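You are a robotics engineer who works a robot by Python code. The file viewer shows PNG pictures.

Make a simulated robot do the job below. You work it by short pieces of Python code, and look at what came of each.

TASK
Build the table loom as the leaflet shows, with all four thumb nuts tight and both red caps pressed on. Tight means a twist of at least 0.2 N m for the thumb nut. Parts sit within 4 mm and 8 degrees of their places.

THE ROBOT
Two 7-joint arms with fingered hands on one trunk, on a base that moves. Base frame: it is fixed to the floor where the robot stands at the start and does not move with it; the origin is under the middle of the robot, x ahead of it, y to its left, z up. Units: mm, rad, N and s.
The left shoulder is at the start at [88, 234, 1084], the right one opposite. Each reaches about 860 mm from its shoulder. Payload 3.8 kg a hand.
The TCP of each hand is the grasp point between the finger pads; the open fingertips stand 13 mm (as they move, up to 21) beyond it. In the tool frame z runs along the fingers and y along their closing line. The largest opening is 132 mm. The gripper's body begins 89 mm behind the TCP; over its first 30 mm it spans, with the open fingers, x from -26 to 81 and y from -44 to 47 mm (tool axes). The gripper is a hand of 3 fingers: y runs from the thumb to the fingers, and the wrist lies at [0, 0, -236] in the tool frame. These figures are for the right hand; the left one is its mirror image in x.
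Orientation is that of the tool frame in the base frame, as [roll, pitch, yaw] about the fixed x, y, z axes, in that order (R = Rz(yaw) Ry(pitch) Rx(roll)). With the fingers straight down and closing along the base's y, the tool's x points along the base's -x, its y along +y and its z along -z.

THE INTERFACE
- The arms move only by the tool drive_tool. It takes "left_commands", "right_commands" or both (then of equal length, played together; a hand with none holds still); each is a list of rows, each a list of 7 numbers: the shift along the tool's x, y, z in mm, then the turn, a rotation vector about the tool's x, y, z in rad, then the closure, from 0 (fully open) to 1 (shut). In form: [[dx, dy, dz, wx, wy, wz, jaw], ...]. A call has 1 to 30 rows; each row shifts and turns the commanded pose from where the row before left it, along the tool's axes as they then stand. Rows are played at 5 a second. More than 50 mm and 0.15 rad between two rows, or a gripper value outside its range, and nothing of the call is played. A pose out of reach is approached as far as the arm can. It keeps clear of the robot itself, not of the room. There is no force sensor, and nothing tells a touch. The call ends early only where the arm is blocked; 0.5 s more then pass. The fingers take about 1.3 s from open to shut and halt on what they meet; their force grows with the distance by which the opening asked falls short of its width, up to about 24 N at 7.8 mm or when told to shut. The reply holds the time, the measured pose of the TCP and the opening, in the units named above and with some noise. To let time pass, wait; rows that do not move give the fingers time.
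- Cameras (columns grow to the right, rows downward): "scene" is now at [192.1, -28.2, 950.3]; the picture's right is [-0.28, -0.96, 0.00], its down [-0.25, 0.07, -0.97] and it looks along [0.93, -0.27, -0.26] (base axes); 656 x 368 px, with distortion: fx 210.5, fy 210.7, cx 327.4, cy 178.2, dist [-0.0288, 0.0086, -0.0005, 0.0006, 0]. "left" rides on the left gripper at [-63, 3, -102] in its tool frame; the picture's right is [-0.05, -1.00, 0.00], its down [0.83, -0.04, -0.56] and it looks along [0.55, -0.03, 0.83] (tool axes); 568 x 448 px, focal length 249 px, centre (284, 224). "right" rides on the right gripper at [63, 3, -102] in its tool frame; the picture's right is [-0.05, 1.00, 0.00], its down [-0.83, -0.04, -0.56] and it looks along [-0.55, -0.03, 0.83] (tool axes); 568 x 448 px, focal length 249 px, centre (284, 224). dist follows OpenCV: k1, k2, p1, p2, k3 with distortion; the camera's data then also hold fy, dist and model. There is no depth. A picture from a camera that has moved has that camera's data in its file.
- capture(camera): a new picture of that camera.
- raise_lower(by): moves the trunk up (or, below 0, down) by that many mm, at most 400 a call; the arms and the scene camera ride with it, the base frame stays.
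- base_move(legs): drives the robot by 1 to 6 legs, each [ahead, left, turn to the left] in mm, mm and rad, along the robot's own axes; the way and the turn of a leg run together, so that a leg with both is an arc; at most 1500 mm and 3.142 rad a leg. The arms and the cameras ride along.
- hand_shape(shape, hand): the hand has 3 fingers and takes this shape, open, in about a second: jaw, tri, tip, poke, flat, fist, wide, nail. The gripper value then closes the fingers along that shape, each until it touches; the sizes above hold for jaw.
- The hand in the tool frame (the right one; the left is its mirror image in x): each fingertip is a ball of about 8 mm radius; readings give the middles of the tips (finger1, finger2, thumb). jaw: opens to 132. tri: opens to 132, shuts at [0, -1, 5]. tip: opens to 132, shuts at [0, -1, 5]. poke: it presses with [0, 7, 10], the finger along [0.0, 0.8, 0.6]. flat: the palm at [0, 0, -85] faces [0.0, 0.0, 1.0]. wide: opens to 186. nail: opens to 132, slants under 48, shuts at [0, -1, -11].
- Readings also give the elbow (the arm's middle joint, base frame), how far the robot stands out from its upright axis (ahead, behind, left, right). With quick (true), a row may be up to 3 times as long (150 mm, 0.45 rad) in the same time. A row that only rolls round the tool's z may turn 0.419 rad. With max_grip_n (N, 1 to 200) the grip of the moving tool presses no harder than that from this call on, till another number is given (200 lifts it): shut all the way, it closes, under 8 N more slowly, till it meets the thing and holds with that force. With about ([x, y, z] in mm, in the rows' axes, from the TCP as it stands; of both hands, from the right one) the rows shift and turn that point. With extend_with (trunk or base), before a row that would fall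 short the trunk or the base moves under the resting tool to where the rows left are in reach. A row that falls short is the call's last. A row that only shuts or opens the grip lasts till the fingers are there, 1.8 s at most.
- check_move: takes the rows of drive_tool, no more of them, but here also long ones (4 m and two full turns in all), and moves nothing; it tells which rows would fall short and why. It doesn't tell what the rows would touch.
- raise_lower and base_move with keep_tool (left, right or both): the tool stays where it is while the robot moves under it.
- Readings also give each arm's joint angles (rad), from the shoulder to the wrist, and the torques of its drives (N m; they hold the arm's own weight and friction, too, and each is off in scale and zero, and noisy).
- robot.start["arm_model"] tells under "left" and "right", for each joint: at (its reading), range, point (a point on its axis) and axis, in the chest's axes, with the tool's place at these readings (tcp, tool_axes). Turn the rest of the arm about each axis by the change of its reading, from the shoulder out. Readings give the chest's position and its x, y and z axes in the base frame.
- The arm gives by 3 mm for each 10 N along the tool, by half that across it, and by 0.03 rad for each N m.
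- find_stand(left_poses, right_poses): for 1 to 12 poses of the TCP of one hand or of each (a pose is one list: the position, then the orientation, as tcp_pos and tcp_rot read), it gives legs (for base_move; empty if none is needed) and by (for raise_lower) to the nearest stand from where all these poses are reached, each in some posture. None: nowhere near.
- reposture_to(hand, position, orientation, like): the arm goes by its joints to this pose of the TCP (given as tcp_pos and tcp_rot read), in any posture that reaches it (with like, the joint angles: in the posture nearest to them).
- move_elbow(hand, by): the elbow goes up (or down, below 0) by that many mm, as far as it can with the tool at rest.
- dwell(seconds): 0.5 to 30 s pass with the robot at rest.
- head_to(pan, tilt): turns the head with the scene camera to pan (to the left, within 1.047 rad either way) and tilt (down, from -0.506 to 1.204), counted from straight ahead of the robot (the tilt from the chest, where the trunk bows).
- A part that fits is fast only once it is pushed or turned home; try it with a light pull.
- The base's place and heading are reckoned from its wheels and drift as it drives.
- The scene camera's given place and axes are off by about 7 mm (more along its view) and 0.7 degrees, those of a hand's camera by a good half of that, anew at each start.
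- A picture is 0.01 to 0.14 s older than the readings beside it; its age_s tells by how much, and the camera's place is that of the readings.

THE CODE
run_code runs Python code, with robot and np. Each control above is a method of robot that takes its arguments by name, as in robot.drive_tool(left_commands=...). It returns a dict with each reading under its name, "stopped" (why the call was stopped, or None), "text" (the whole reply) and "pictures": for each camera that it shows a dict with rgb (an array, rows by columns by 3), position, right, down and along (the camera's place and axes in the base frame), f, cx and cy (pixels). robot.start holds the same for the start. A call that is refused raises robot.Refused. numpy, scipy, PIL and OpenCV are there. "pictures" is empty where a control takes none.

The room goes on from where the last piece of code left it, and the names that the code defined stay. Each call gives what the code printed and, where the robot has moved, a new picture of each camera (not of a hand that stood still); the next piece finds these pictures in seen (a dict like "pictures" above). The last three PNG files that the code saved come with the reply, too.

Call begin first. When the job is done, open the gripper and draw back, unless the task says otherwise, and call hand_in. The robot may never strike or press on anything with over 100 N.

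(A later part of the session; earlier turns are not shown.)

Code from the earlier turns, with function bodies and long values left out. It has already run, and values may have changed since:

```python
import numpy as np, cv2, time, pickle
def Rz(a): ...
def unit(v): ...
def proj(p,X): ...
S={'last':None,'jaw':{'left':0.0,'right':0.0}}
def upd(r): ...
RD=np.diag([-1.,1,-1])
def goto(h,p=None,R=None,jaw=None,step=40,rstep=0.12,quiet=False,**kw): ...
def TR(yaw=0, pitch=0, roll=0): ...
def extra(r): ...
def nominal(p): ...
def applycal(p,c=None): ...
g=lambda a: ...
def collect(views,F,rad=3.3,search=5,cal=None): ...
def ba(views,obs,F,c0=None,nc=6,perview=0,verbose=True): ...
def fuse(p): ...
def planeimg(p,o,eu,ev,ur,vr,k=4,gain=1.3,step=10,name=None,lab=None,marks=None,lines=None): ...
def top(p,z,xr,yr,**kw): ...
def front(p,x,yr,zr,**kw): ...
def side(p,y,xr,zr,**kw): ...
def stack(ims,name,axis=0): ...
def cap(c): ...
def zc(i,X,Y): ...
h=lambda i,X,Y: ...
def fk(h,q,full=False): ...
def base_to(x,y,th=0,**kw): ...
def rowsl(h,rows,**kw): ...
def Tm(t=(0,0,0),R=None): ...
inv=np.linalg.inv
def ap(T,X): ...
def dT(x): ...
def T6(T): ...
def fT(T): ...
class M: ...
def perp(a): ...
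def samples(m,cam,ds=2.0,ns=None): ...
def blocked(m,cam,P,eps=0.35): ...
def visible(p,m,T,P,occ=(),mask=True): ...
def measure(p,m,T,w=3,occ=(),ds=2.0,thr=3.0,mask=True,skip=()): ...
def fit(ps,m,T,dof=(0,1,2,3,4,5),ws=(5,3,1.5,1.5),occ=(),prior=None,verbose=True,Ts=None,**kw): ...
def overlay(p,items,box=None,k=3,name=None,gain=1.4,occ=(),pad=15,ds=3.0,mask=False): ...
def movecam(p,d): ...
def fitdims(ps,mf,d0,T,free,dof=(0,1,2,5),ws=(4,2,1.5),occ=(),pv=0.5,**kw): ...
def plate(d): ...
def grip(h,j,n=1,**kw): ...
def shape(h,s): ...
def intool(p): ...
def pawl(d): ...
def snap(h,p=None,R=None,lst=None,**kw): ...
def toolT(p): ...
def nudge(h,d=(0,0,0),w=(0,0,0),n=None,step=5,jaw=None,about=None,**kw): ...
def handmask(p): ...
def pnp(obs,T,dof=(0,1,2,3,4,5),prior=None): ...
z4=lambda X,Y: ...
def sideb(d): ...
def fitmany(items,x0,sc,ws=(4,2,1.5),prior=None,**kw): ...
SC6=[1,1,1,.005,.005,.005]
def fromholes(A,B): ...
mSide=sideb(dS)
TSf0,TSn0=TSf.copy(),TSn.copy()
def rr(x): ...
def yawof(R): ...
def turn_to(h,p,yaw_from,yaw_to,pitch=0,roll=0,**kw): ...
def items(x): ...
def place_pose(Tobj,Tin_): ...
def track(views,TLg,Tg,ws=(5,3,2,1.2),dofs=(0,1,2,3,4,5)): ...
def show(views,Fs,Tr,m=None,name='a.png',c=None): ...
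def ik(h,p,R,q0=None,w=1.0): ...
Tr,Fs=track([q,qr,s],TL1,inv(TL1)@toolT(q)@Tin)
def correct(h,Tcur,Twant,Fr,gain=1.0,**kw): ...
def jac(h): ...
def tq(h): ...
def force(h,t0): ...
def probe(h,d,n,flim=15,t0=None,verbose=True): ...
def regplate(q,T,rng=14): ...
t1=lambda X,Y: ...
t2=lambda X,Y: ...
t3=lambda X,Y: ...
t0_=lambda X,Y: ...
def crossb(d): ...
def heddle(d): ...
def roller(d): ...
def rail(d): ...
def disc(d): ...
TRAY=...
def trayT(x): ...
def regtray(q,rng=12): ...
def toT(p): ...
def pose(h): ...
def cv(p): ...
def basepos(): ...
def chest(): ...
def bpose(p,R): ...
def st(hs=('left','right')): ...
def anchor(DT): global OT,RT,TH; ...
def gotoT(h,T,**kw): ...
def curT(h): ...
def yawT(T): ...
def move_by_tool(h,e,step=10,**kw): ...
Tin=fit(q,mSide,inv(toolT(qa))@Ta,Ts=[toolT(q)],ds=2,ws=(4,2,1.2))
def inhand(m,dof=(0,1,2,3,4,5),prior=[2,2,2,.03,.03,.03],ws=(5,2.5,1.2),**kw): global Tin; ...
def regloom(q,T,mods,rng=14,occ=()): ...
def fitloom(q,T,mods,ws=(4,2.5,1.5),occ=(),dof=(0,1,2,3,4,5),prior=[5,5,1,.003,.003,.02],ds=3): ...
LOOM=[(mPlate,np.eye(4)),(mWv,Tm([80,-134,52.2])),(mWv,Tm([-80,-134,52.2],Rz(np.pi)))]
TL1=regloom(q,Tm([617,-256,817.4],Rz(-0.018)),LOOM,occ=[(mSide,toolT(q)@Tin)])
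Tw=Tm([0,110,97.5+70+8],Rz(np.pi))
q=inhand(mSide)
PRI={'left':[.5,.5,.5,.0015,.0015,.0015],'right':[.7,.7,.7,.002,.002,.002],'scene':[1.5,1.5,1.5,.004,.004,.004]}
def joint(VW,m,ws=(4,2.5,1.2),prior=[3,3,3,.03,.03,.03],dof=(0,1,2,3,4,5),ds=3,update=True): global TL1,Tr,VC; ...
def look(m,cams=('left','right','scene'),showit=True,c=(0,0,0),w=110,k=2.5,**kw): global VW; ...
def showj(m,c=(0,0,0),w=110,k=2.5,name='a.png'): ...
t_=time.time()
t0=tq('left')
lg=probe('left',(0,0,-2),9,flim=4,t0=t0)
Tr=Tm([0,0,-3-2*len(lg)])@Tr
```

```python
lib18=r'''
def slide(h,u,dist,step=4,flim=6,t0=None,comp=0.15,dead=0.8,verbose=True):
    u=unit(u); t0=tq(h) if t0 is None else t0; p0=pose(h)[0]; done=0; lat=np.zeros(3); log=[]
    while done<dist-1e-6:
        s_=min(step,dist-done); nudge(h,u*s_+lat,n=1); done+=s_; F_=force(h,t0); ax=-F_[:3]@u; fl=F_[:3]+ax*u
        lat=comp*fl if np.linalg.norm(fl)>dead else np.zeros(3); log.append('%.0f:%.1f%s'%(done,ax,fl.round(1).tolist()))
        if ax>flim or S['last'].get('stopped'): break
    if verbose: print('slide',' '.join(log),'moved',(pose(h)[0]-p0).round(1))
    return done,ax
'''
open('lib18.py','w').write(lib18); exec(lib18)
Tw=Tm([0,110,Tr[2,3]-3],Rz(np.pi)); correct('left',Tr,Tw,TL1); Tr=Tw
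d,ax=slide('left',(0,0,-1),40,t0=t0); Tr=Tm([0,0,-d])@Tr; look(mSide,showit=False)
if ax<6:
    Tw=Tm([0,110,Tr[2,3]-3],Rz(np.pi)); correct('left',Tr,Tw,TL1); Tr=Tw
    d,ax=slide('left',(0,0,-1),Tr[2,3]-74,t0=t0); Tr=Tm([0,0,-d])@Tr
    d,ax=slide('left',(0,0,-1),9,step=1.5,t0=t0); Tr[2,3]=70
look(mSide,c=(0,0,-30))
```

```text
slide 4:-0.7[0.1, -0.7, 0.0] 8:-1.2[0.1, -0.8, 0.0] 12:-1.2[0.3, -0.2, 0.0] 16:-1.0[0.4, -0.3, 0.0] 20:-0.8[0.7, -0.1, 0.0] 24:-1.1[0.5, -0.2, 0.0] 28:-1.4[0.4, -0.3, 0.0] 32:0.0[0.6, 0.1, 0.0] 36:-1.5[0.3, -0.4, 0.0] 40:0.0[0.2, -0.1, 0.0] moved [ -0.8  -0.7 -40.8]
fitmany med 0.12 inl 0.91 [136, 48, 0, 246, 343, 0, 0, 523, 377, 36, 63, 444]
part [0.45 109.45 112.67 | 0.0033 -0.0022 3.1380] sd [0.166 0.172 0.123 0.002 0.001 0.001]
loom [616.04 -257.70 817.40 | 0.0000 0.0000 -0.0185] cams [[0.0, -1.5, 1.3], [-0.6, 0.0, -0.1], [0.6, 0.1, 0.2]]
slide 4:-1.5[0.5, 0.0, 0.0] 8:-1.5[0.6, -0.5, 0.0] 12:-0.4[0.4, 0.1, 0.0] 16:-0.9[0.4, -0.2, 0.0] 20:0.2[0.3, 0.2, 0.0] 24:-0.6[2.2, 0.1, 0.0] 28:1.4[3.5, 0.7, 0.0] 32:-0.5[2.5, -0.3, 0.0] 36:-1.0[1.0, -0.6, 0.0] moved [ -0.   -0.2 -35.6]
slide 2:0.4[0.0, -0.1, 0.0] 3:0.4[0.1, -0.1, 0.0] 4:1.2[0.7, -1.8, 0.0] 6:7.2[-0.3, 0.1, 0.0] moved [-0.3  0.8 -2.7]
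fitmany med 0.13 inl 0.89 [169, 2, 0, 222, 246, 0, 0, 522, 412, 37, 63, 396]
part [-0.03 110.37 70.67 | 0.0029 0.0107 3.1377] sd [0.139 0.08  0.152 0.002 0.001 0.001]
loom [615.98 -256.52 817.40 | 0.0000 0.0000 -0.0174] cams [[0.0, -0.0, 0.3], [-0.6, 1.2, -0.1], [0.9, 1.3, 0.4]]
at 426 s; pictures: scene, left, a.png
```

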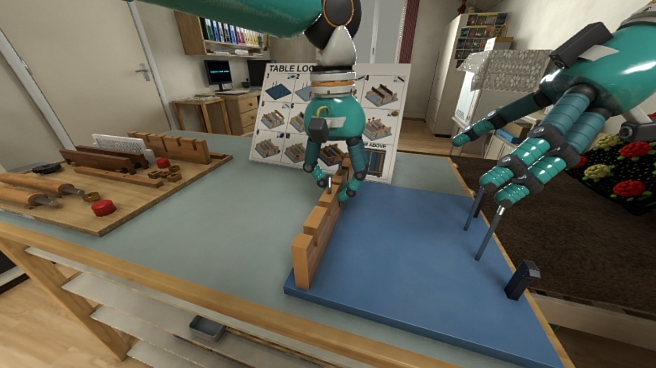

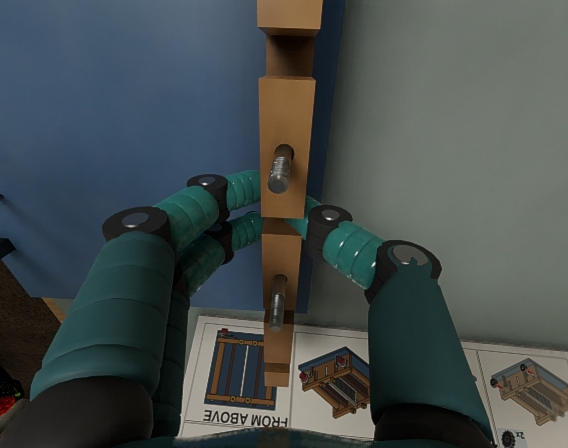

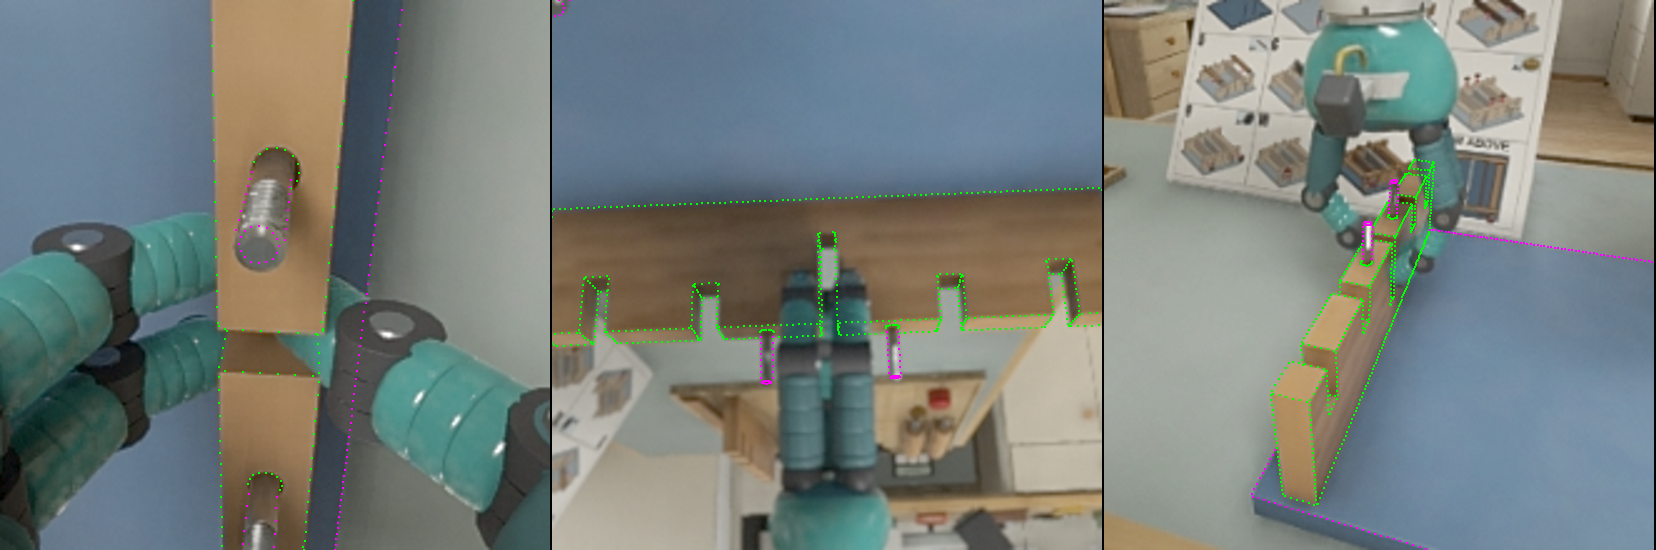

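```python
t0=tq('left')
for j in (0.88,0.82,0.76,0.68):
    grip('left',j); print(force('left',t0).round(1))
nudge('left',(0,0,70),step=15)
LOOM.append((mSide,Tm([0,110,70])))
goto('left',[617,-230,1010],TR(np.pi),quiet=True) if False else None
look(None,c=(0,110,40))
```

```text
grip left 0.88 w 13.8 [[-11.9, 15.2, 5.2], [11.5, 14.7, 5.0], [-0.4, -12.6, 1.2]] 
[-0.1 -1.8 -0.1  0.  -0.   0. ]
grip left 0.82 w 26.2 [[-12.6, 20.0, 4.1], [11.9, 20.5, 5.3], [-0.1, -21.2, 2.3]] 
[-1.5 -8.5  0.2  0.1 -0.  -0. ]
grip left 0.76 w 33.3 [[-11.9, 23.6, 4.7], [12.8, 23.6, 4.8], [-0.2, -25.4, 4.4]] 
[ 0.3  0.5 -3.5 -0.  -0.   0. ]
grip left 0.68 w 41.8 [[-11.7, 29.1, 4.1], [12.7, 28.5, 4.3], [0.3, -29.5, 4.3]] 
[ 0.6  0.4 -4.1 -0.   0.   0. ]
fitmany med 0.16 inl 0.88 [271, 59, 0, 258, 257, 0, 0, 583, 422, 39, 60, 457]
loom [616.26 -255.21 817.40 | 0.0000 0.0000 -0.0172] cams [[0.0, -3.2, -0.1], [-0.4, 0.0, 0.3], [1.4, -0.0, -1.2]]
at 432 s; pictures: scene, left, a.png
```

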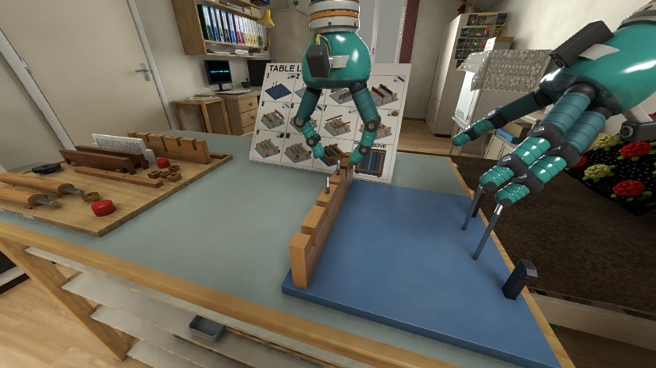

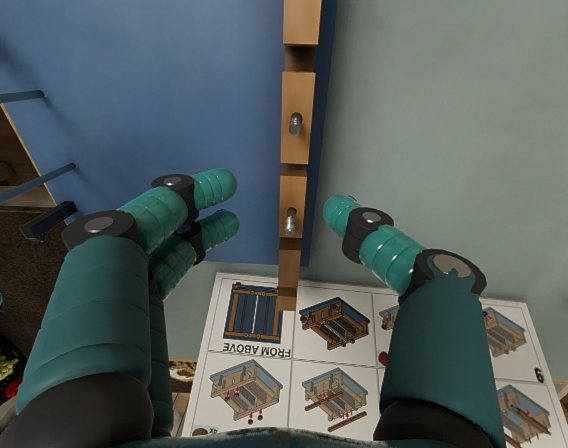

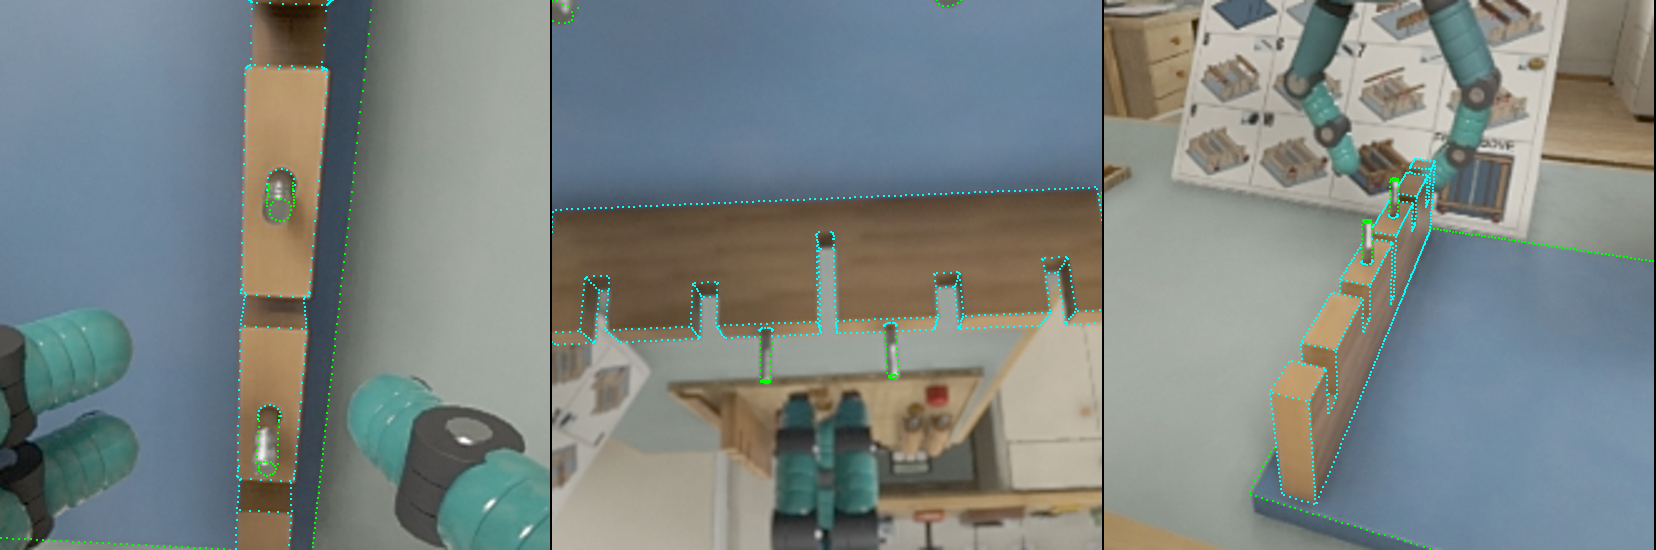

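```python
del TRAY['sn']
def park_right():
    b=basepos()[0]; goto('right',[b[0]+350,b[1]-260,1090],TR(np.pi/2,0,0.4),quiet=True,step=30)
nudge('left',(0,0,80),step=25); nudge('right',(0,-40,80),step=25); park_right()
turn_to('left',[600,-60,1020],np.pi,0)
base_to(160,150)
goto('left',[690,400,1000],TR(-np.pi/2,0,-0.3),quiet=True); st('left')
q=snap('left'); DT=regtray(q); anchor(DT)
grip('left',0.72)
Gs=Tm([0,0,-11],RD); TT=TSf0@Tm(R=Rz(np.pi))
print(ik('left',(TT@Gs)[:3,3],(TT@Gs)[:3,:3]))
gotoT('left',Tm([0,0,40])@TT@Gs,step=25)
q=snap('left'); Tq=fit(q,mSide,TT,dof=(0,1,5),ds=2); e=inv(toolT(q))@Tq@Gs; print(fT(e)); st('left')
```

```text
base (array([155.89 , 140.285]), np.float64(-0.008462569893685823)) 
left [ 692.5  399.9 1001.4] x [ 0.005  0.956 -0.294] z [ 0.002 -0.294 -0.956] w 41.7 jaw q [1.346, 1.119, -0.995, 1.37, -1.351, 1.527, -2.594] elb [ 422.  597. 1194.]
t 450.4 base [155.9 140.4] -0.008 trunk [-482.0, 0.0]
fitmany med 0.15 inl 0.90 [280, 238, 217, 228, 198, 132]
tray [ 4.263 -2.392 -0.005]
grip left 0.72 w 36.9 [[-12.3, 27.6, 6.3], [12.0, 25.9, 6.0], [-0.2, -26.6, 3.5]] 
(array([ 1.39,  0.71, -1.24,  0.81, -1.63,  1.42, -2.78]), 0.0)
goto left [761.6 412.6 903.1] err [-1.6  1.1 -1.1] [-0.003  0.003  0.004] w 37.5
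fit [761.44 412.04 875.18 | -0.0000 -0.0000 -1.5817] n 346 inl 0.99 med 0.10 sd [0.05  0.039 0.001]
[0.52 -0.22 38.14 | -0.0029 0.0021 0.0031]
left [760.7 411.3 902.5] x [ 0.008  1.    -0.003] z [-0.002 -0.003 -1.   ] w 37.5 jaw q [1.429, 0.756, -1.201, 0.867, -1.634, 1.497, -2.751] elb [ 475.  498. 1164.]
t 453.8 base [153.1 140.1] -0.003 trunk [-482.0, 0.0]
at 454 s; pictures: scene, right, left
```

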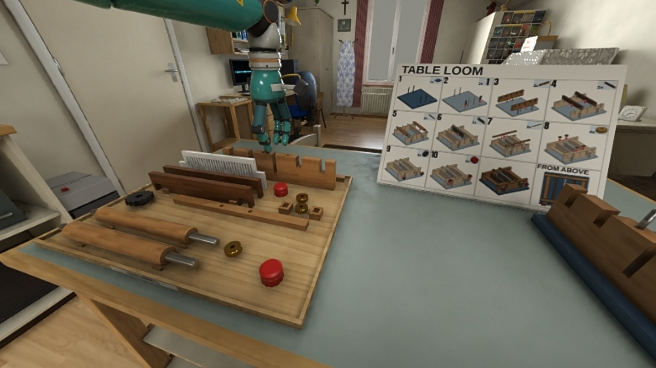

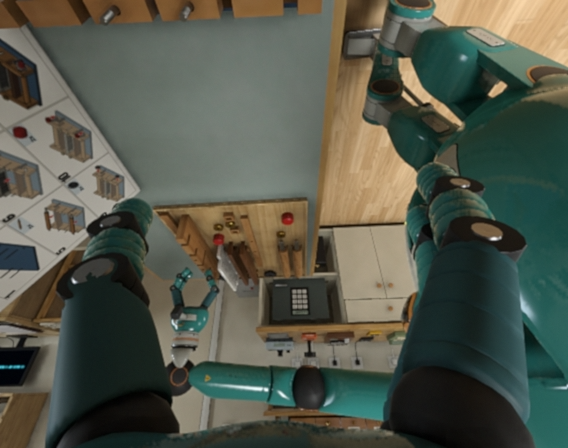

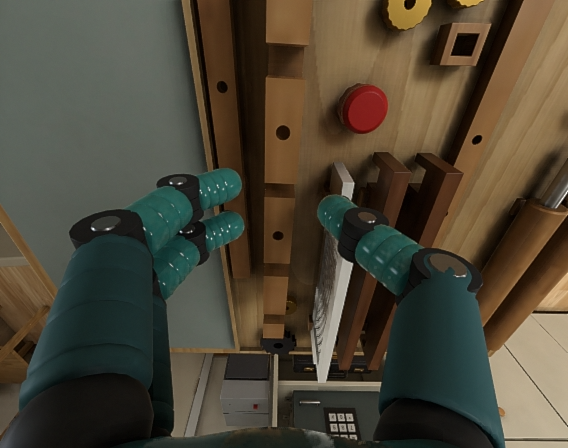

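```python
move_by_tool('left',e@Tm([0,0.8,0]))
qa=snap('left'); Ta=fit(qa,mSide,Tq,dof=(0,1,5),ds=2); print(fT(inv(toolT(qa))@Ta@Gs))
grip('left',1.0,max_grip_n=7); grip('left',1.0,2)
t0=tq('left'); nudge('left',(0,0,12),step=4); print(force('left',t0))
Tin=inv(toolT(qa))@Ta; q=inhand(mSide)
nudge('left',(0,0,70),step=12); q=inhand(mSide)
```

```text
fit [762.13 412.28 875.18 | -0.0000 -0.0000 -1.5809] n 367 inl 0.92 med 0.13 sd [0.044 0.028 0.   ]
[-0.67 -0.48 0.63 | -0.0027 0.0031 0.0029]
grip left 1.0 w 15.0 [[-11.8, 14.2, 6.0], [11.8, 15.1, 5.1], [0.2, -14.4, 4.8]] 
grip left 1.0 w 13.4 [[-12.1, 13.5, 4.9], [11.6, 13.2, 4.8], [0.1, -13.5, 2.9]] 
[-0.328  0.744 -2.141 -0.12  -0.053  0.052]
inhand [-0.08 -0.01 -11.03 | -0.0153 -0.0013 0.0032] [[-12.3, 13.6, 5.1], [11.4, 11.7, 5.1], [-1.0, -12.7, 3.3]]
inhand [0.24 -0.42 -11.89 | -0.0035 -0.0041 -0.0035] [[-12.3, 13.6, 5.1], [11.4, 11.7, 5.1], [-1.0, -12.7, 3.3]]
at 462 s; pictures: scene, left
```

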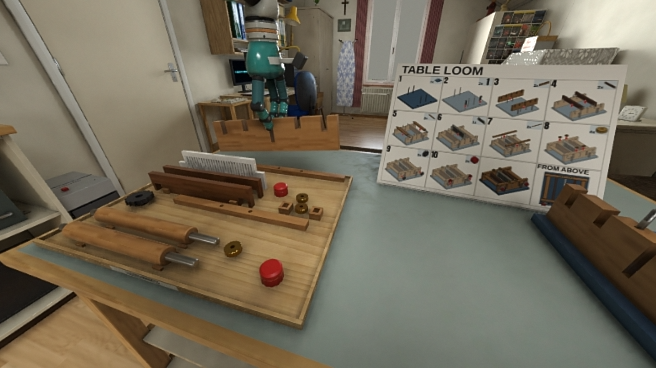

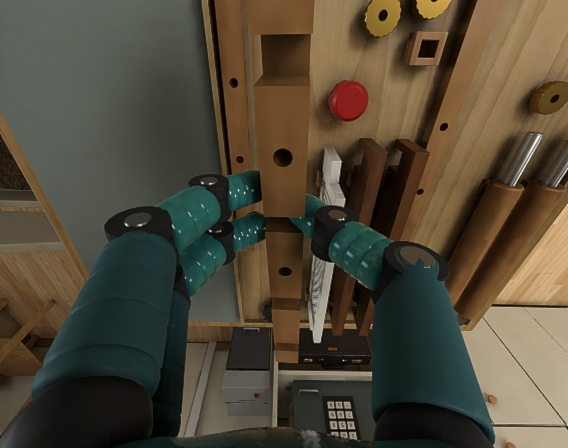

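```python
lib19=r'''
def score(q,m,T,occ=(),ds=3):
    e=measure(q,m,T,1.5,occ,ds=ds); 
    if not len(e['P']): return 0
    r=((np.atleast_2d(proj(q,ap(T,e['P'])))-e['m'])*e['n']).sum(1); return float((e['w']*(abs(r)<0.6)).sum())
def robust_inhand(q,m,T0,ry=(-.1,-.05,0,.05,.1),rz=(-.1,-.05,0,.05,.1),rx=(0,),prior=[2,2,2,.05,.1,.1],**kw):
    best=None
    for a in ry:
        for b in rz:
            for c in rx:
                T=Tm([0,0,4])@dT([0,0,0,c,a,b])@Tm([0,0,-4])@T0
                try: T=fit(q,m,T,Ts=[toolT(q)],ds=4,ws=(6,3,1.5),prior=prior,verbose=False,**kw)
                except Exception: continue
                s_=score(q,m,toolT(q)@T)
                if best is None or s_>best[0]: best=(s_,T)
    return best
def inhand(m,robust=False,show=False,prior=[2,2,2,.05,.05,.05],ws=(5,2.5,1.2),dof=(0,1,2,3,4,5),**kw):
    global Tin
    q=snap('left')
    if robust: Tin=robust_inhand(q,m,Tin,**kw)[1]
    Tin=fit(q,m,Tin,Ts=[toolT(q)],dof=dof,ds=2,ws=ws,prior=prior,verbose=False); print('inhand',fT(Tin@Tm(R=RD)),'score %.0f'%score(q,m,toolT(q)@Tin),q['tips'])
    if show: overlay(q,[(m,toolT(q)@Tin)],k=2.5,name='b.png')
    return q
'''
open('lib19.py','w').write(lib19); exec(lib19)
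q=inhand(mSide,True,True)
```

```text
inhand [-0.03 -2.50 -9.11 | 0.0695 -0.0988 -0.0617] score 222 [[-12.3, 13.6, 5.1], [11.4, 11.7, 5.1], [-1.0, -12.7, 3.3]]
at 462 s; pictures: scene, b.png
```

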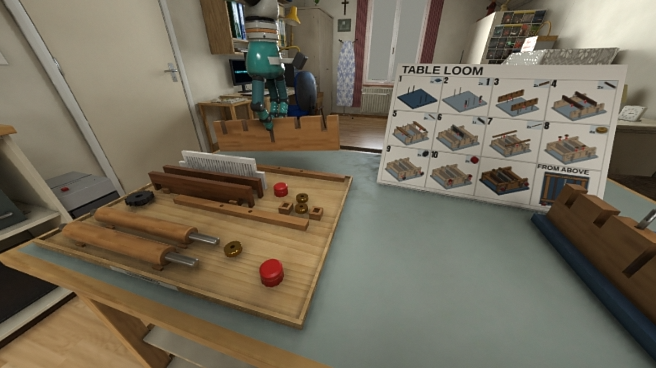

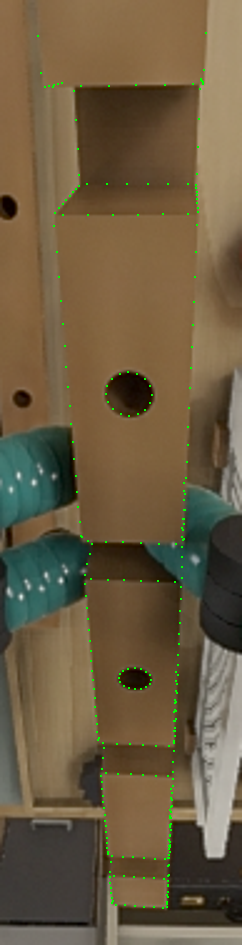

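```python
grip('left',1.0,3,max_grip_n=15); q=inhand(mSide,True)
upd(robot.dwell(seconds=2)); q=inhand(mSide)
goto('left',[700,400,1010],quiet=True,step=15); q=inhand(mSide,show=True)
```

```text
grip left 1.0 w 9.9 [[-11.8, 11.1, 5.2], [11.8, 11.7, 3.8], [-0.4, -12.0, 2.6]] 
inhand [0.03 -3.13 -9.13 | 0.0518 -0.0818 -0.0380] score 217 [[-11.8, 11.1, 5.2], [11.8, 11.7, 3.8], [-0.4, -12.0, 2.6]]
inhand [0.03 -3.13 -9.14 | 0.0523 -0.0820 -0.0380] score 215 [[-11.8, 11.1, 5.2], [11.8, 11.7, 3.8], [-0.4, -12.0, 2.6]]
inhand [-0.08 -3.19 -9.27 | 0.0529 -0.0826 -0.0360] score 210 [[-11.8, 11.1, 5.2], [11.8, 11.7, 3.8], [-0.4, -12.0, 2.6]]
at 468 s; pictures: scene, left, b.png
```

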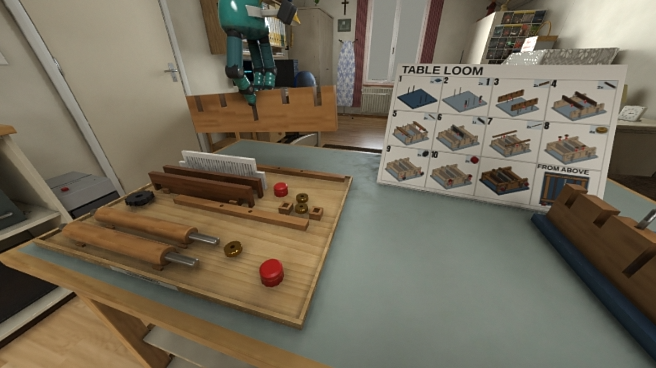

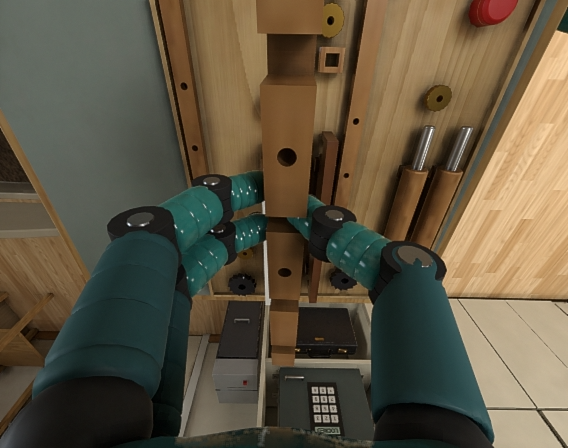

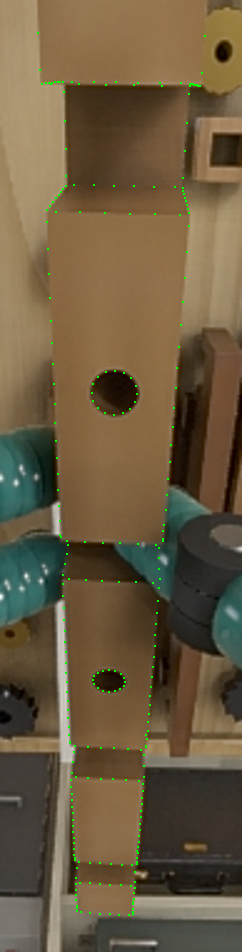

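```python
del TRAY['sf']
goto('left',[650,380,1030],quiet=True,step=15)
goto('left',[620,340,1030],TR(0),quiet=True,step=15,rstep=0.07); q=inhand(mSide)
base_to(130,-430)
q=snap('left',[617,-290,1035],TR(0),step=20); q=inhand(mSide)
TL1=regloom(q,Tm([616,-254,817.4],Rz(-0.017)),LOOM,occ=[(mSide,toolT(q)@Tin)])
overlay(q,[(mSide,toolT(q)@Tin)]+[(m,TL1@T) for m,T in LOOM],k=2,name='b.png');
Tw=Tm([0,-110,97.5+70+8])
gotoT('left',TL1@Tm([0,0,25])@Tw@inv(Tin),step=15); gotoT('left',TL1@Tw@inv(Tin),step=8)
goto('right',[600,-590,930],TR(np.pi/2,0,0.8),step=30)
upd(robot.head_to(pan=0.2,tilt=0.5))
q=inhand(mSide); Tr=inv(TL1)@toolT(q)@Tin; look(mSide,c=(0,0,-60)); print('err',fT(inv(Tw)@Tr),'holes',ap(Tr,[[32,0,-70],[-32,0,-70]]))
```

```text
inhand [-0.17 -3.38 -9.18 | 0.0474 -0.0775 -0.0314] score 209 [[-11.8, 11.1, 5.2], [11.8, 11.7, 3.8], [-0.4, -12.0, 2.6]]
base (array([ 127.119, -420.512]), np.float64(-0.00912340725053562)) 
inhand [-0.22 -3.31 -9.24 | 0.0447 -0.0760 -0.0300] score 201 [[-11.8, 11.1, 5.2], [11.8, 11.7, 3.8], [-0.4, -12.0, 2.6]]
fitmany med 0.20 inl 0.81 [288, 69, 58, 354]
  loom left [616.07 -253.17 817.40 | 0.0000 0.0000 -0.0151]
goto left [ 613.5 -361.1 1009. ] err [-0.1 -1.7  0.1] [ 0.002 -0.002  0.001] w 9.9
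goto left [ 614.6 -360.8  983.5] err [ 0.9 -1.4 -0.4] [ 0.002 -0.002  0.001] w 9.9
goto right [ 600.1 -590.9  931.3] err [ 0.1 -0.9  1.3] [-0.001 -0.002 -0.004] w 132.1
inhand [-0.26 -3.38 -9.26 | 0.0427 -0.0760 -0.0280] score 202 [[-11.8, 11.1, 5.2], [11.8, 11.7, 3.8], [-0.4, -12.0, 2.6]]
fitmany med 0.17 inl 0.85 [109, 20, 10, 318, 217, 452, 50, 66, 560, 400, 405, 63, 62, 540, 423]
part [0.43 -109.15 176.46 | -0.0003 -0.0023 0.0007] sd [0.148 0.174 0.134 0.002 0.001 0.001]
loom [616.01 -254.41 817.40 | 0.0000 0.0000 -0.0173] cams [[-1.1, 0.0, 1.2], [-0.0, -1.8, 1.7], [0.8, -0.5, 0.6]]
err [0.43 0.85 0.96 | -0.0003 -0.0023 0.0007] holes [[  32.59  -109.15   106.533]
 [ -31.41  -109.194  106.388]]
at 490 s; pictures: scene, right, left, b.png, a.png
```

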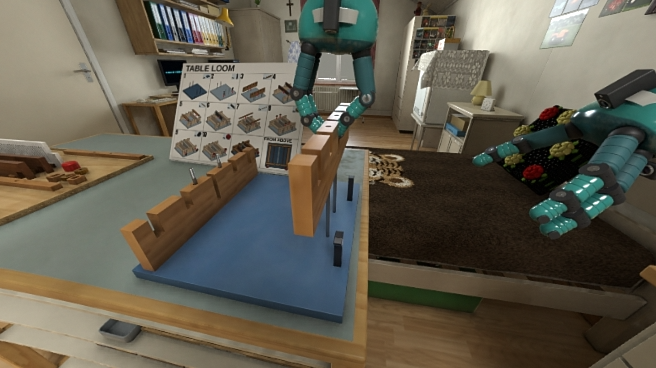

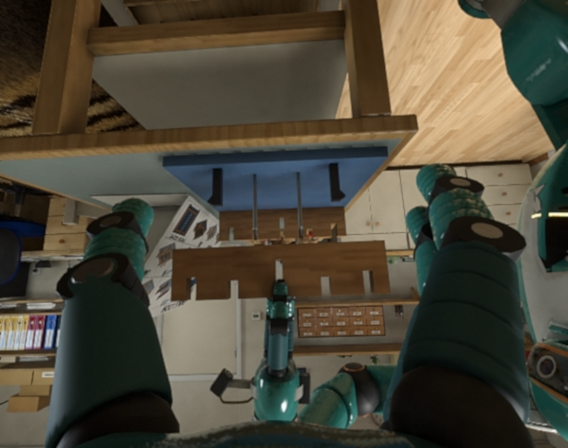

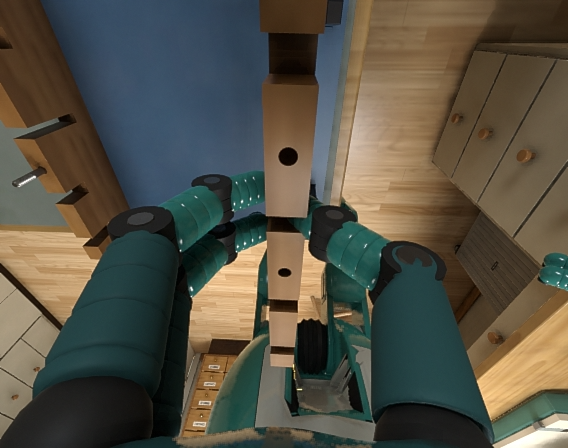

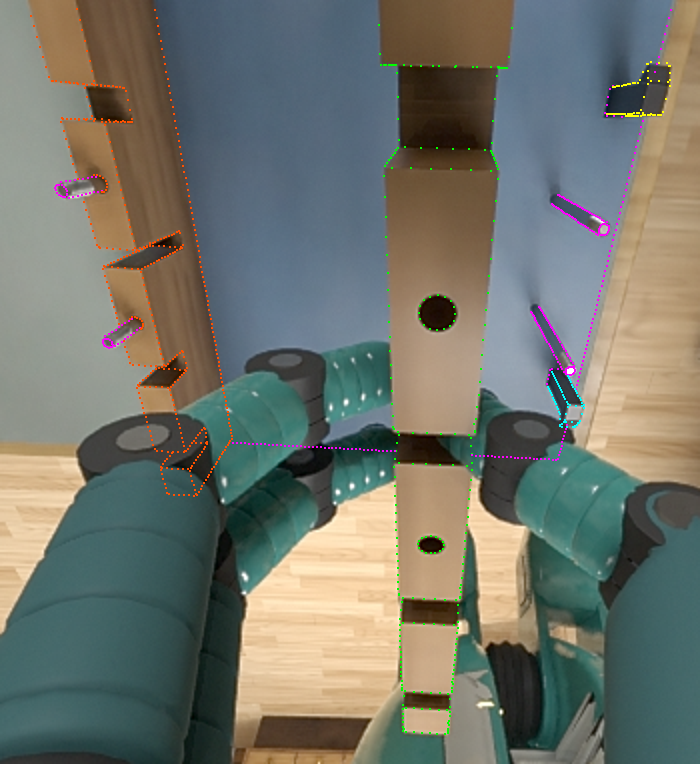

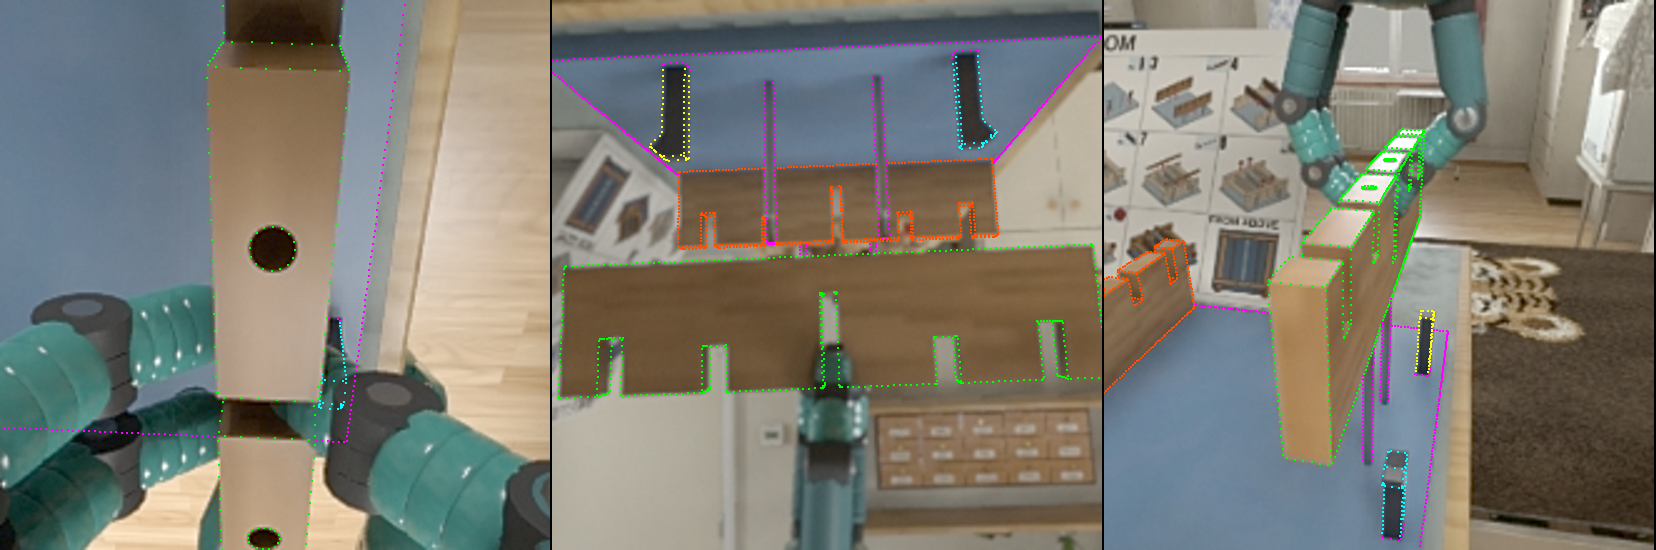

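```python
def servo(m,Tw,tol=0.5,rtol=0.008,n=3,gain=0.8,pts=((0,0,0),),**kw):
    global Tr
    for i in range(n):
        e=T6(inv(Tr)@Tw); Tn=Tr@dT(e*gain); Tn[2,3]=Tw[2,3]; correct('left',Tr,Tn,TL1); Tr=Tn; look(m,showit=False,**kw)
        er=ap(Tr,pts)-ap(Tw,pts); rr_=T6(inv(Tw)@Tr)[3:]; print('  servo err',er.round(2).tolist(),rr_)
        if abs(er[:,:2]).max()<tol and abs(rr_).max()<rtol: return True
    return False
HP2=((32,0,-70),(-32,0,-70))
ok=servo(mSide,Tm([0,-110,97.5+70+4]),pts=HP2)
if ok:
    nudge('left',(0,0,-1.5),n=1); t0=tq('left'); d,ax=slide('left',(0,0,-1),14,step=2,flim=4,t0=t0); Tr=Tm([0,0,-d-1.5])@Tr
look(mSide,c=(0,0,-60))
```

```text
fitmany med 0.16 inl 0.86 [106, 16, 7, 314, 220, 445, 51, 66, 539, 415, 394, 63, 62, 541, 439]
part [0.80 -110.19 171.76 | 0.0011 -0.0028 0.0003] sd [0.132 0.168 0.123 0.002 0.001 0.001]
loom [616.12 -253.58 817.40 | 0.0000 0.0000 -0.0172] cams [[-0.1, -0.0, 0.7], [0.1, -1.1, 1.7], [1.0, 0.3, 0.4]]
  servo err [[0.99, -0.1, 0.35], [0.99, -0.13, 0.17]] [ 0.001 -0.003  0.   ]
fitmany med 0.16 inl 0.86 [112, 16, 8, 312, 217, 445, 51, 66, 542, 420, 395, 63, 61, 542, 443]
part [0.91 -110.22 171.95 | 0.0002 0.0061 0.0003] sd [0.13  0.17  0.124 0.002 0.001 0.001]
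loom [616.24 -253.32 817.40 | 0.0000 0.0000 -0.0177] cams [[-0.1, 0.0, 0.6], [0.1, -0.8, 1.7], [1.1, 0.5, 0.4]]
  servo err [[0.48, -0.19, 0.26], [0.48, -0.21, 0.65]] [0.    0.006 0.   ]
slide 2:-0.1[0.1, 0.3, 0.0] 4:-0.1[0.3, -0.2, 0.0] 6:-0.6[0.3, -0.4, 0.0] 8:-0.6[0.3, 0.3, 0.0] 10:0.0[0.5, 0.3, 0.0] 12:0.1[0.2, 0.4, 0.0] 14:-0.2[0.2, 0.3, 0.0] moved [  1.3   1.3 -13.2]
fitmany med 0.14 inl 0.89 [75, 23, 5, 281, 218, 392, 51, 66, 224, 430, 377, 63, 63, 542, 429]
part [0.43 -109.38 155.96 | 0.0014 0.0073 -0.0005] sd [0.127 0.159 0.118 0.002 0.001 0.001]
loom [616.65 -252.79 817.40 | 0.0000 0.0000 -0.0184] cams [[-0.1, 0.0, 0.3], [0.3, -0.1, 2.3], [1.5, 1.2, 0.4]]
at 497 s; pictures: scene, left, a.png
```

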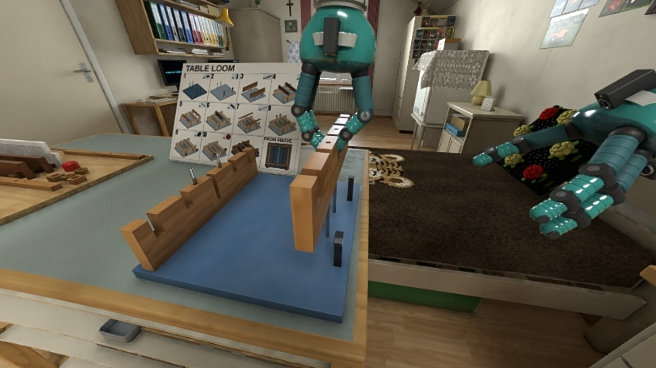

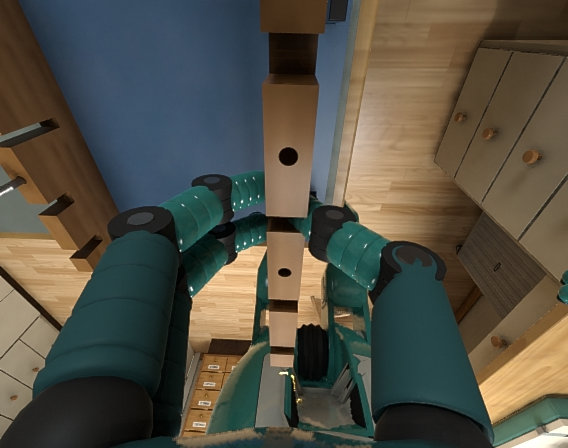

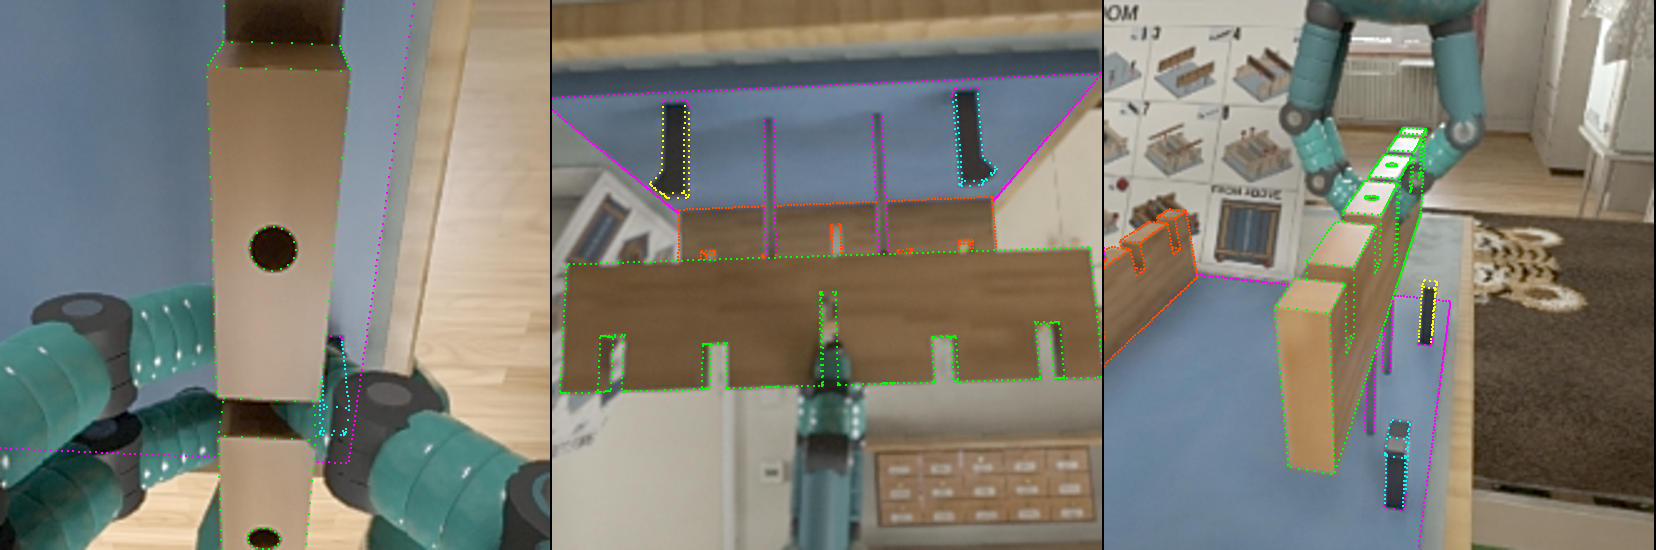

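```python
Tw=Tm([0,-110,Tr[2,3]-3]); correct('left',Tr,Tw,TL1); Tr=Tw
d,ax=slide('left',(0,0,-1),40,t0=t0); Tr=Tm([0,0,-d])@Tr; look(mSide,showit=False)
if ax<6:
    Tw=Tm([0,-110,Tr[2,3]-3]); correct('left',Tr,Tw,TL1); Tr=Tw
    d,ax=slide('left',(0,0,-1),Tr[2,3]-74,t0=t0); Tr=Tm([0,0,-d])@Tr
    d,ax=slide('left',(0,0,-1),9,step=1.5,t0=t0); Tr[2,3]=70
look(mSide,c=(0,0,-30))
if Tr[2,3]<71.5:
    t0=tq('left')
    for j in (0.88,0.82,0.76,0.68):
        grip('left',j); print(force('left',t0).round(1))
    nudge('left',(0,0,70),step=15)
    Tr=Tm([0,-110,70]); look(mSide,c=(0,0,-30))
```

```text
slide 4:-1.0[0.1, 0.2, 0.0] 8:-0.7[0.3, 0.2, 0.0] 12:-0.8[0.4, 0.3, 0.0] 16:-1.1[0.2, 0.4, 0.0] 20:-1.2[0.4, 0.1, 0.0] 24:0.2[0.2, 0.6, 0.0] 28:-1.2[0.3, 0.3, 0.0] 32:-0.9[0.3, 0.4, 0.0] 36:0.7[1.7, 3.1, 0.0] 40:-0.3[0.3, 3.1, 0.0] moved [  0.9  -2.1 -40.7]
fitmany med 0.16 inl 0.83 [81, 24, 22, 186, 213, 289, 47, 67, 55, 519, 331, 63, 61, 545, 479]
part [-0.21 -110.86 112.13 | 0.0128 0.0003 0.0021] sd [0.129 0.123 0.13  0.002 0.001 0.001]
loom [616.72 -253.08 817.40 | 0.0000 0.0000 -0.0181] cams [[-0.1, 0.0, 0.6], [0.1, -0.7, 0.1], [1.7, 0.5, 0.2]]
slide 4:-0.5[0.5, 1.2, 0.0] 8:-0.5[0.4, 0.7, 0.0] 12:-0.6[0.6, 0.6, 0.0] 16:-0.7[0.4, 0.5, 0.0] 20:-0.8[0.5, -0.1, 0.0] 24:-0.5[0.4, 0.6, 0.0] 28:-0.4[0.5, -0.4, 0.0] 32:1.1[0.2, 0.3, 0.0] 35:1.3[0.3, 0.6, 0.0] moved [  0.4   1.6 -34.9]
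slide 2:-0.0[0.5, 0.5, 0.0] 3:1.2[0.2, -0.0, 0.0] 4:1.2[0.4, -0.0, 0.0] 6:7.9[-0.2, 0.6, 0.0] moved [ 0.2 -0.8 -2.9]
fitmany med 0.17 inl 0.83 [139, 27, 57, 99, 205, 242, 33, 57, 345, 485, 376, 16, 61, 548, 434]
part [0.59 -109.37 70.56 | 0.0044 0.0008 0.0017] sd [0.081 0.061 0.106 0.003 0.001 0.001]
loom [616.14 -253.42 817.40 | 0.0000 0.0000 -0.0163] cams [[0.0, 0.0, 0.3], [-0.1, -1.9, 1.0], [1.3, -0.4, -0.1]]
grip left 0.88 w 14.5 [[-11.5, 13.7, 4.9], [11.7, 13.0, 4.1], [0.6, -13.8, 1.7]] 
[-0.3  0.5 -0.4 -0.  -0.   0. ]
grip left 0.82 w 23.8 [[-12.1, 19.7, 5.1], [11.7, 18.8, 5.4], [0.1, -17.7, 2.6]] 
[ 0.2  7.1  0.4 -0.1  0.   0. ]
grip left 0.76 w 32.0 [[-11.8, 23.8, 4.7], [11.5, 23.6, 4.7], [-0.1, -27.2, 4.9]] 
[ 0.4  0.7 -3.6 -0.1 -0.   0. ]
grip left 0.68 w 40.0 [[-11.5, 28.5, 4.0], [12.0, 28.3, 4.9], [-0.8, -29.9, 4.9]] 
[ 0.2  0.4 -4.1 -0.  -0.   0. ]
fitmany med 0.17 inl 0.83 [178, 27, 62, 186, 239, 267, 44, 60, 438, 514, 395, 63, 61, 553, 449]
part [0.53 -109.33 70.62 | 0.0039 0.0008 0.0010] sd [0.103 0.076 0.121 0.003 0.001 0.001]
loom [615.56 -253.51 817.40 | 0.0000 0.0000 -0.0166] cams [[-0.0, 0.0, 0.3], [-0.0, -2.0, 0.7], [0.7, -0.2, 0.1]]
at 518 s; pictures: scene, left, a.png
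```

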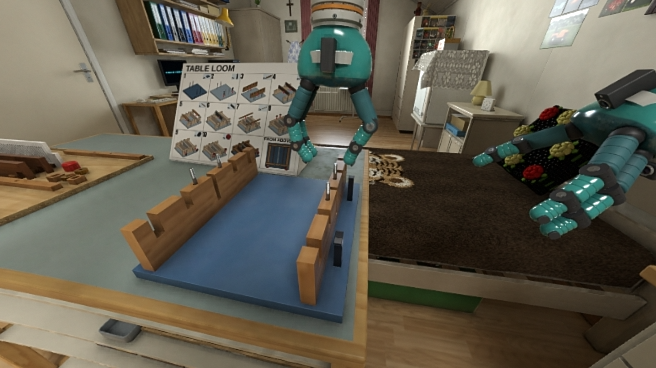

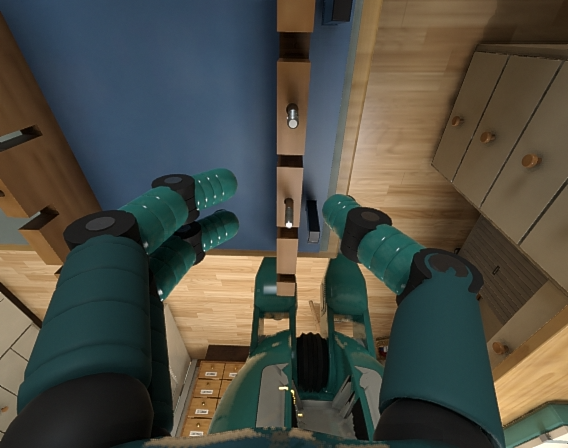

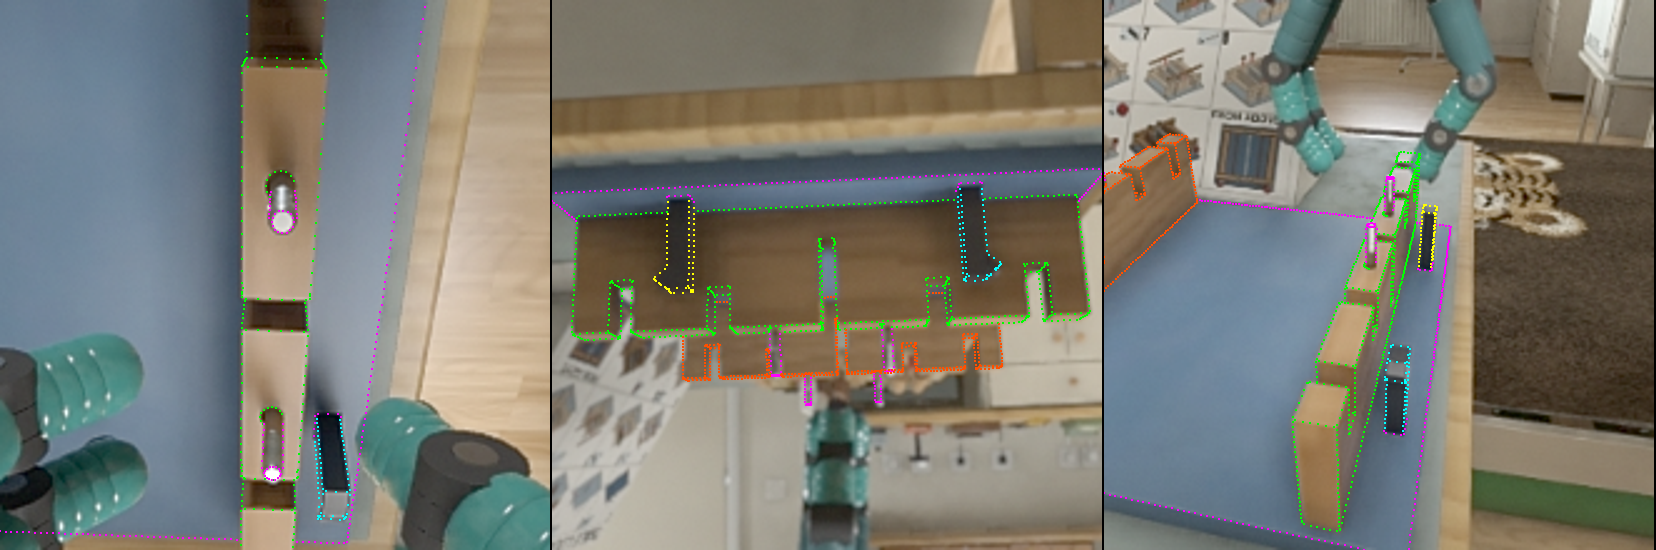

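```python
nudge('left',(0,0,70),step=25); nudge('right',(0,-20,80),step=25); park_right()
LOOM.append((mSide,Tm([0,-110,70])))
LV=[]
grip('left',0.3)
snap('left',[680,-255,1030],TR(0,0.45),LV); snap('left',[620,-255,1020],TR(0,0.1),LV)
snap('left',[617,-260,1030],TR(np.pi/2,0,0.3),LV)
def refine(VW,idx,dof=(0,1,5),ws=(3,2,1.2),ds=3,prior=[1,1,1,.01,.01,.01]):
    """refit the loom's pose and the poses of the listed members"""
    global TL1,VC
    dof=list(dof); nd=len(dof); n=len(idx)
    def unp(x):
        L_=list(LOOM)
        for k,i in enumerate(idx):
            y=np.zeros(6); y[dof]=x[3+k*nd:3+(k+1)*nd]; L_[i]=(LOOM[i][0],LOOM[i][1]@dT(y))
        return TL1@dT([x[0],x[1],0,0,0,x[2]]),L_,[movecam(v,d) for v,d in zip(VW,x[3+n*nd:].reshape(-1,6))]
    def items(x):
        F_,L_,vs=unp(x); al=[(a,F_@b) for a,b in L_]
        return [(v,a,b,[o for o in al if o[1] is not b]) for v in vs for a,b in al]
    for v in VW: handmask(v); v['_g']=cv2.GaussianBlur(v['rgb'].astype(np.float32),(0,0),0.6)
    pr=np.r_[[9,9,.05],np.tile(np.array(prior)[dof]*3,n),np.concatenate([PRI[v['cam']] for v in VW])]/3
    x=fitmany(items,np.zeros(len(pr)),np.r_[[1,1,.005],np.tile(np.array(SC6)[dof],n),SC6*len(VW)],ws=ws,ds=ds,prior=lambda y:y/pr)
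    TL1,L_,VC=unp(x); LOOM[:]=L_; print('loom',fT(TL1))
    for i in idx: print(i,fT(LOOM[i][1]))
refine(LV,[3,4],dof=(0,1,2,3,5))
stack([overlay(v,[(a,TL1@b) for a,b in LOOM],k=2) for v in VC[::2]],'a.png',1)
```

```text
grip left 0.3 w 89.6 [[-11.7, 52.8, 5.5], [12.1, 53.5, 5.5], [-0.2, -55.0, 4.2]] 
fitmany med 0.12 inl 0.92 [220, 17, 34, 388, 504, 137, 27, 1, 315, 482, 234, 31, 35, 500, 549]
loom [616.38 -252.52 817.40 | 0.0000 0.0000 -0.0162]
3 [-0.56 110.66 69.94 | 0.0030 0.0000 0.0006]
4 [0.17 -109.38 70.25 | -0.0025 0.0000 0.0006]
at 530 s; pictures: scene, right, left, a.png
```

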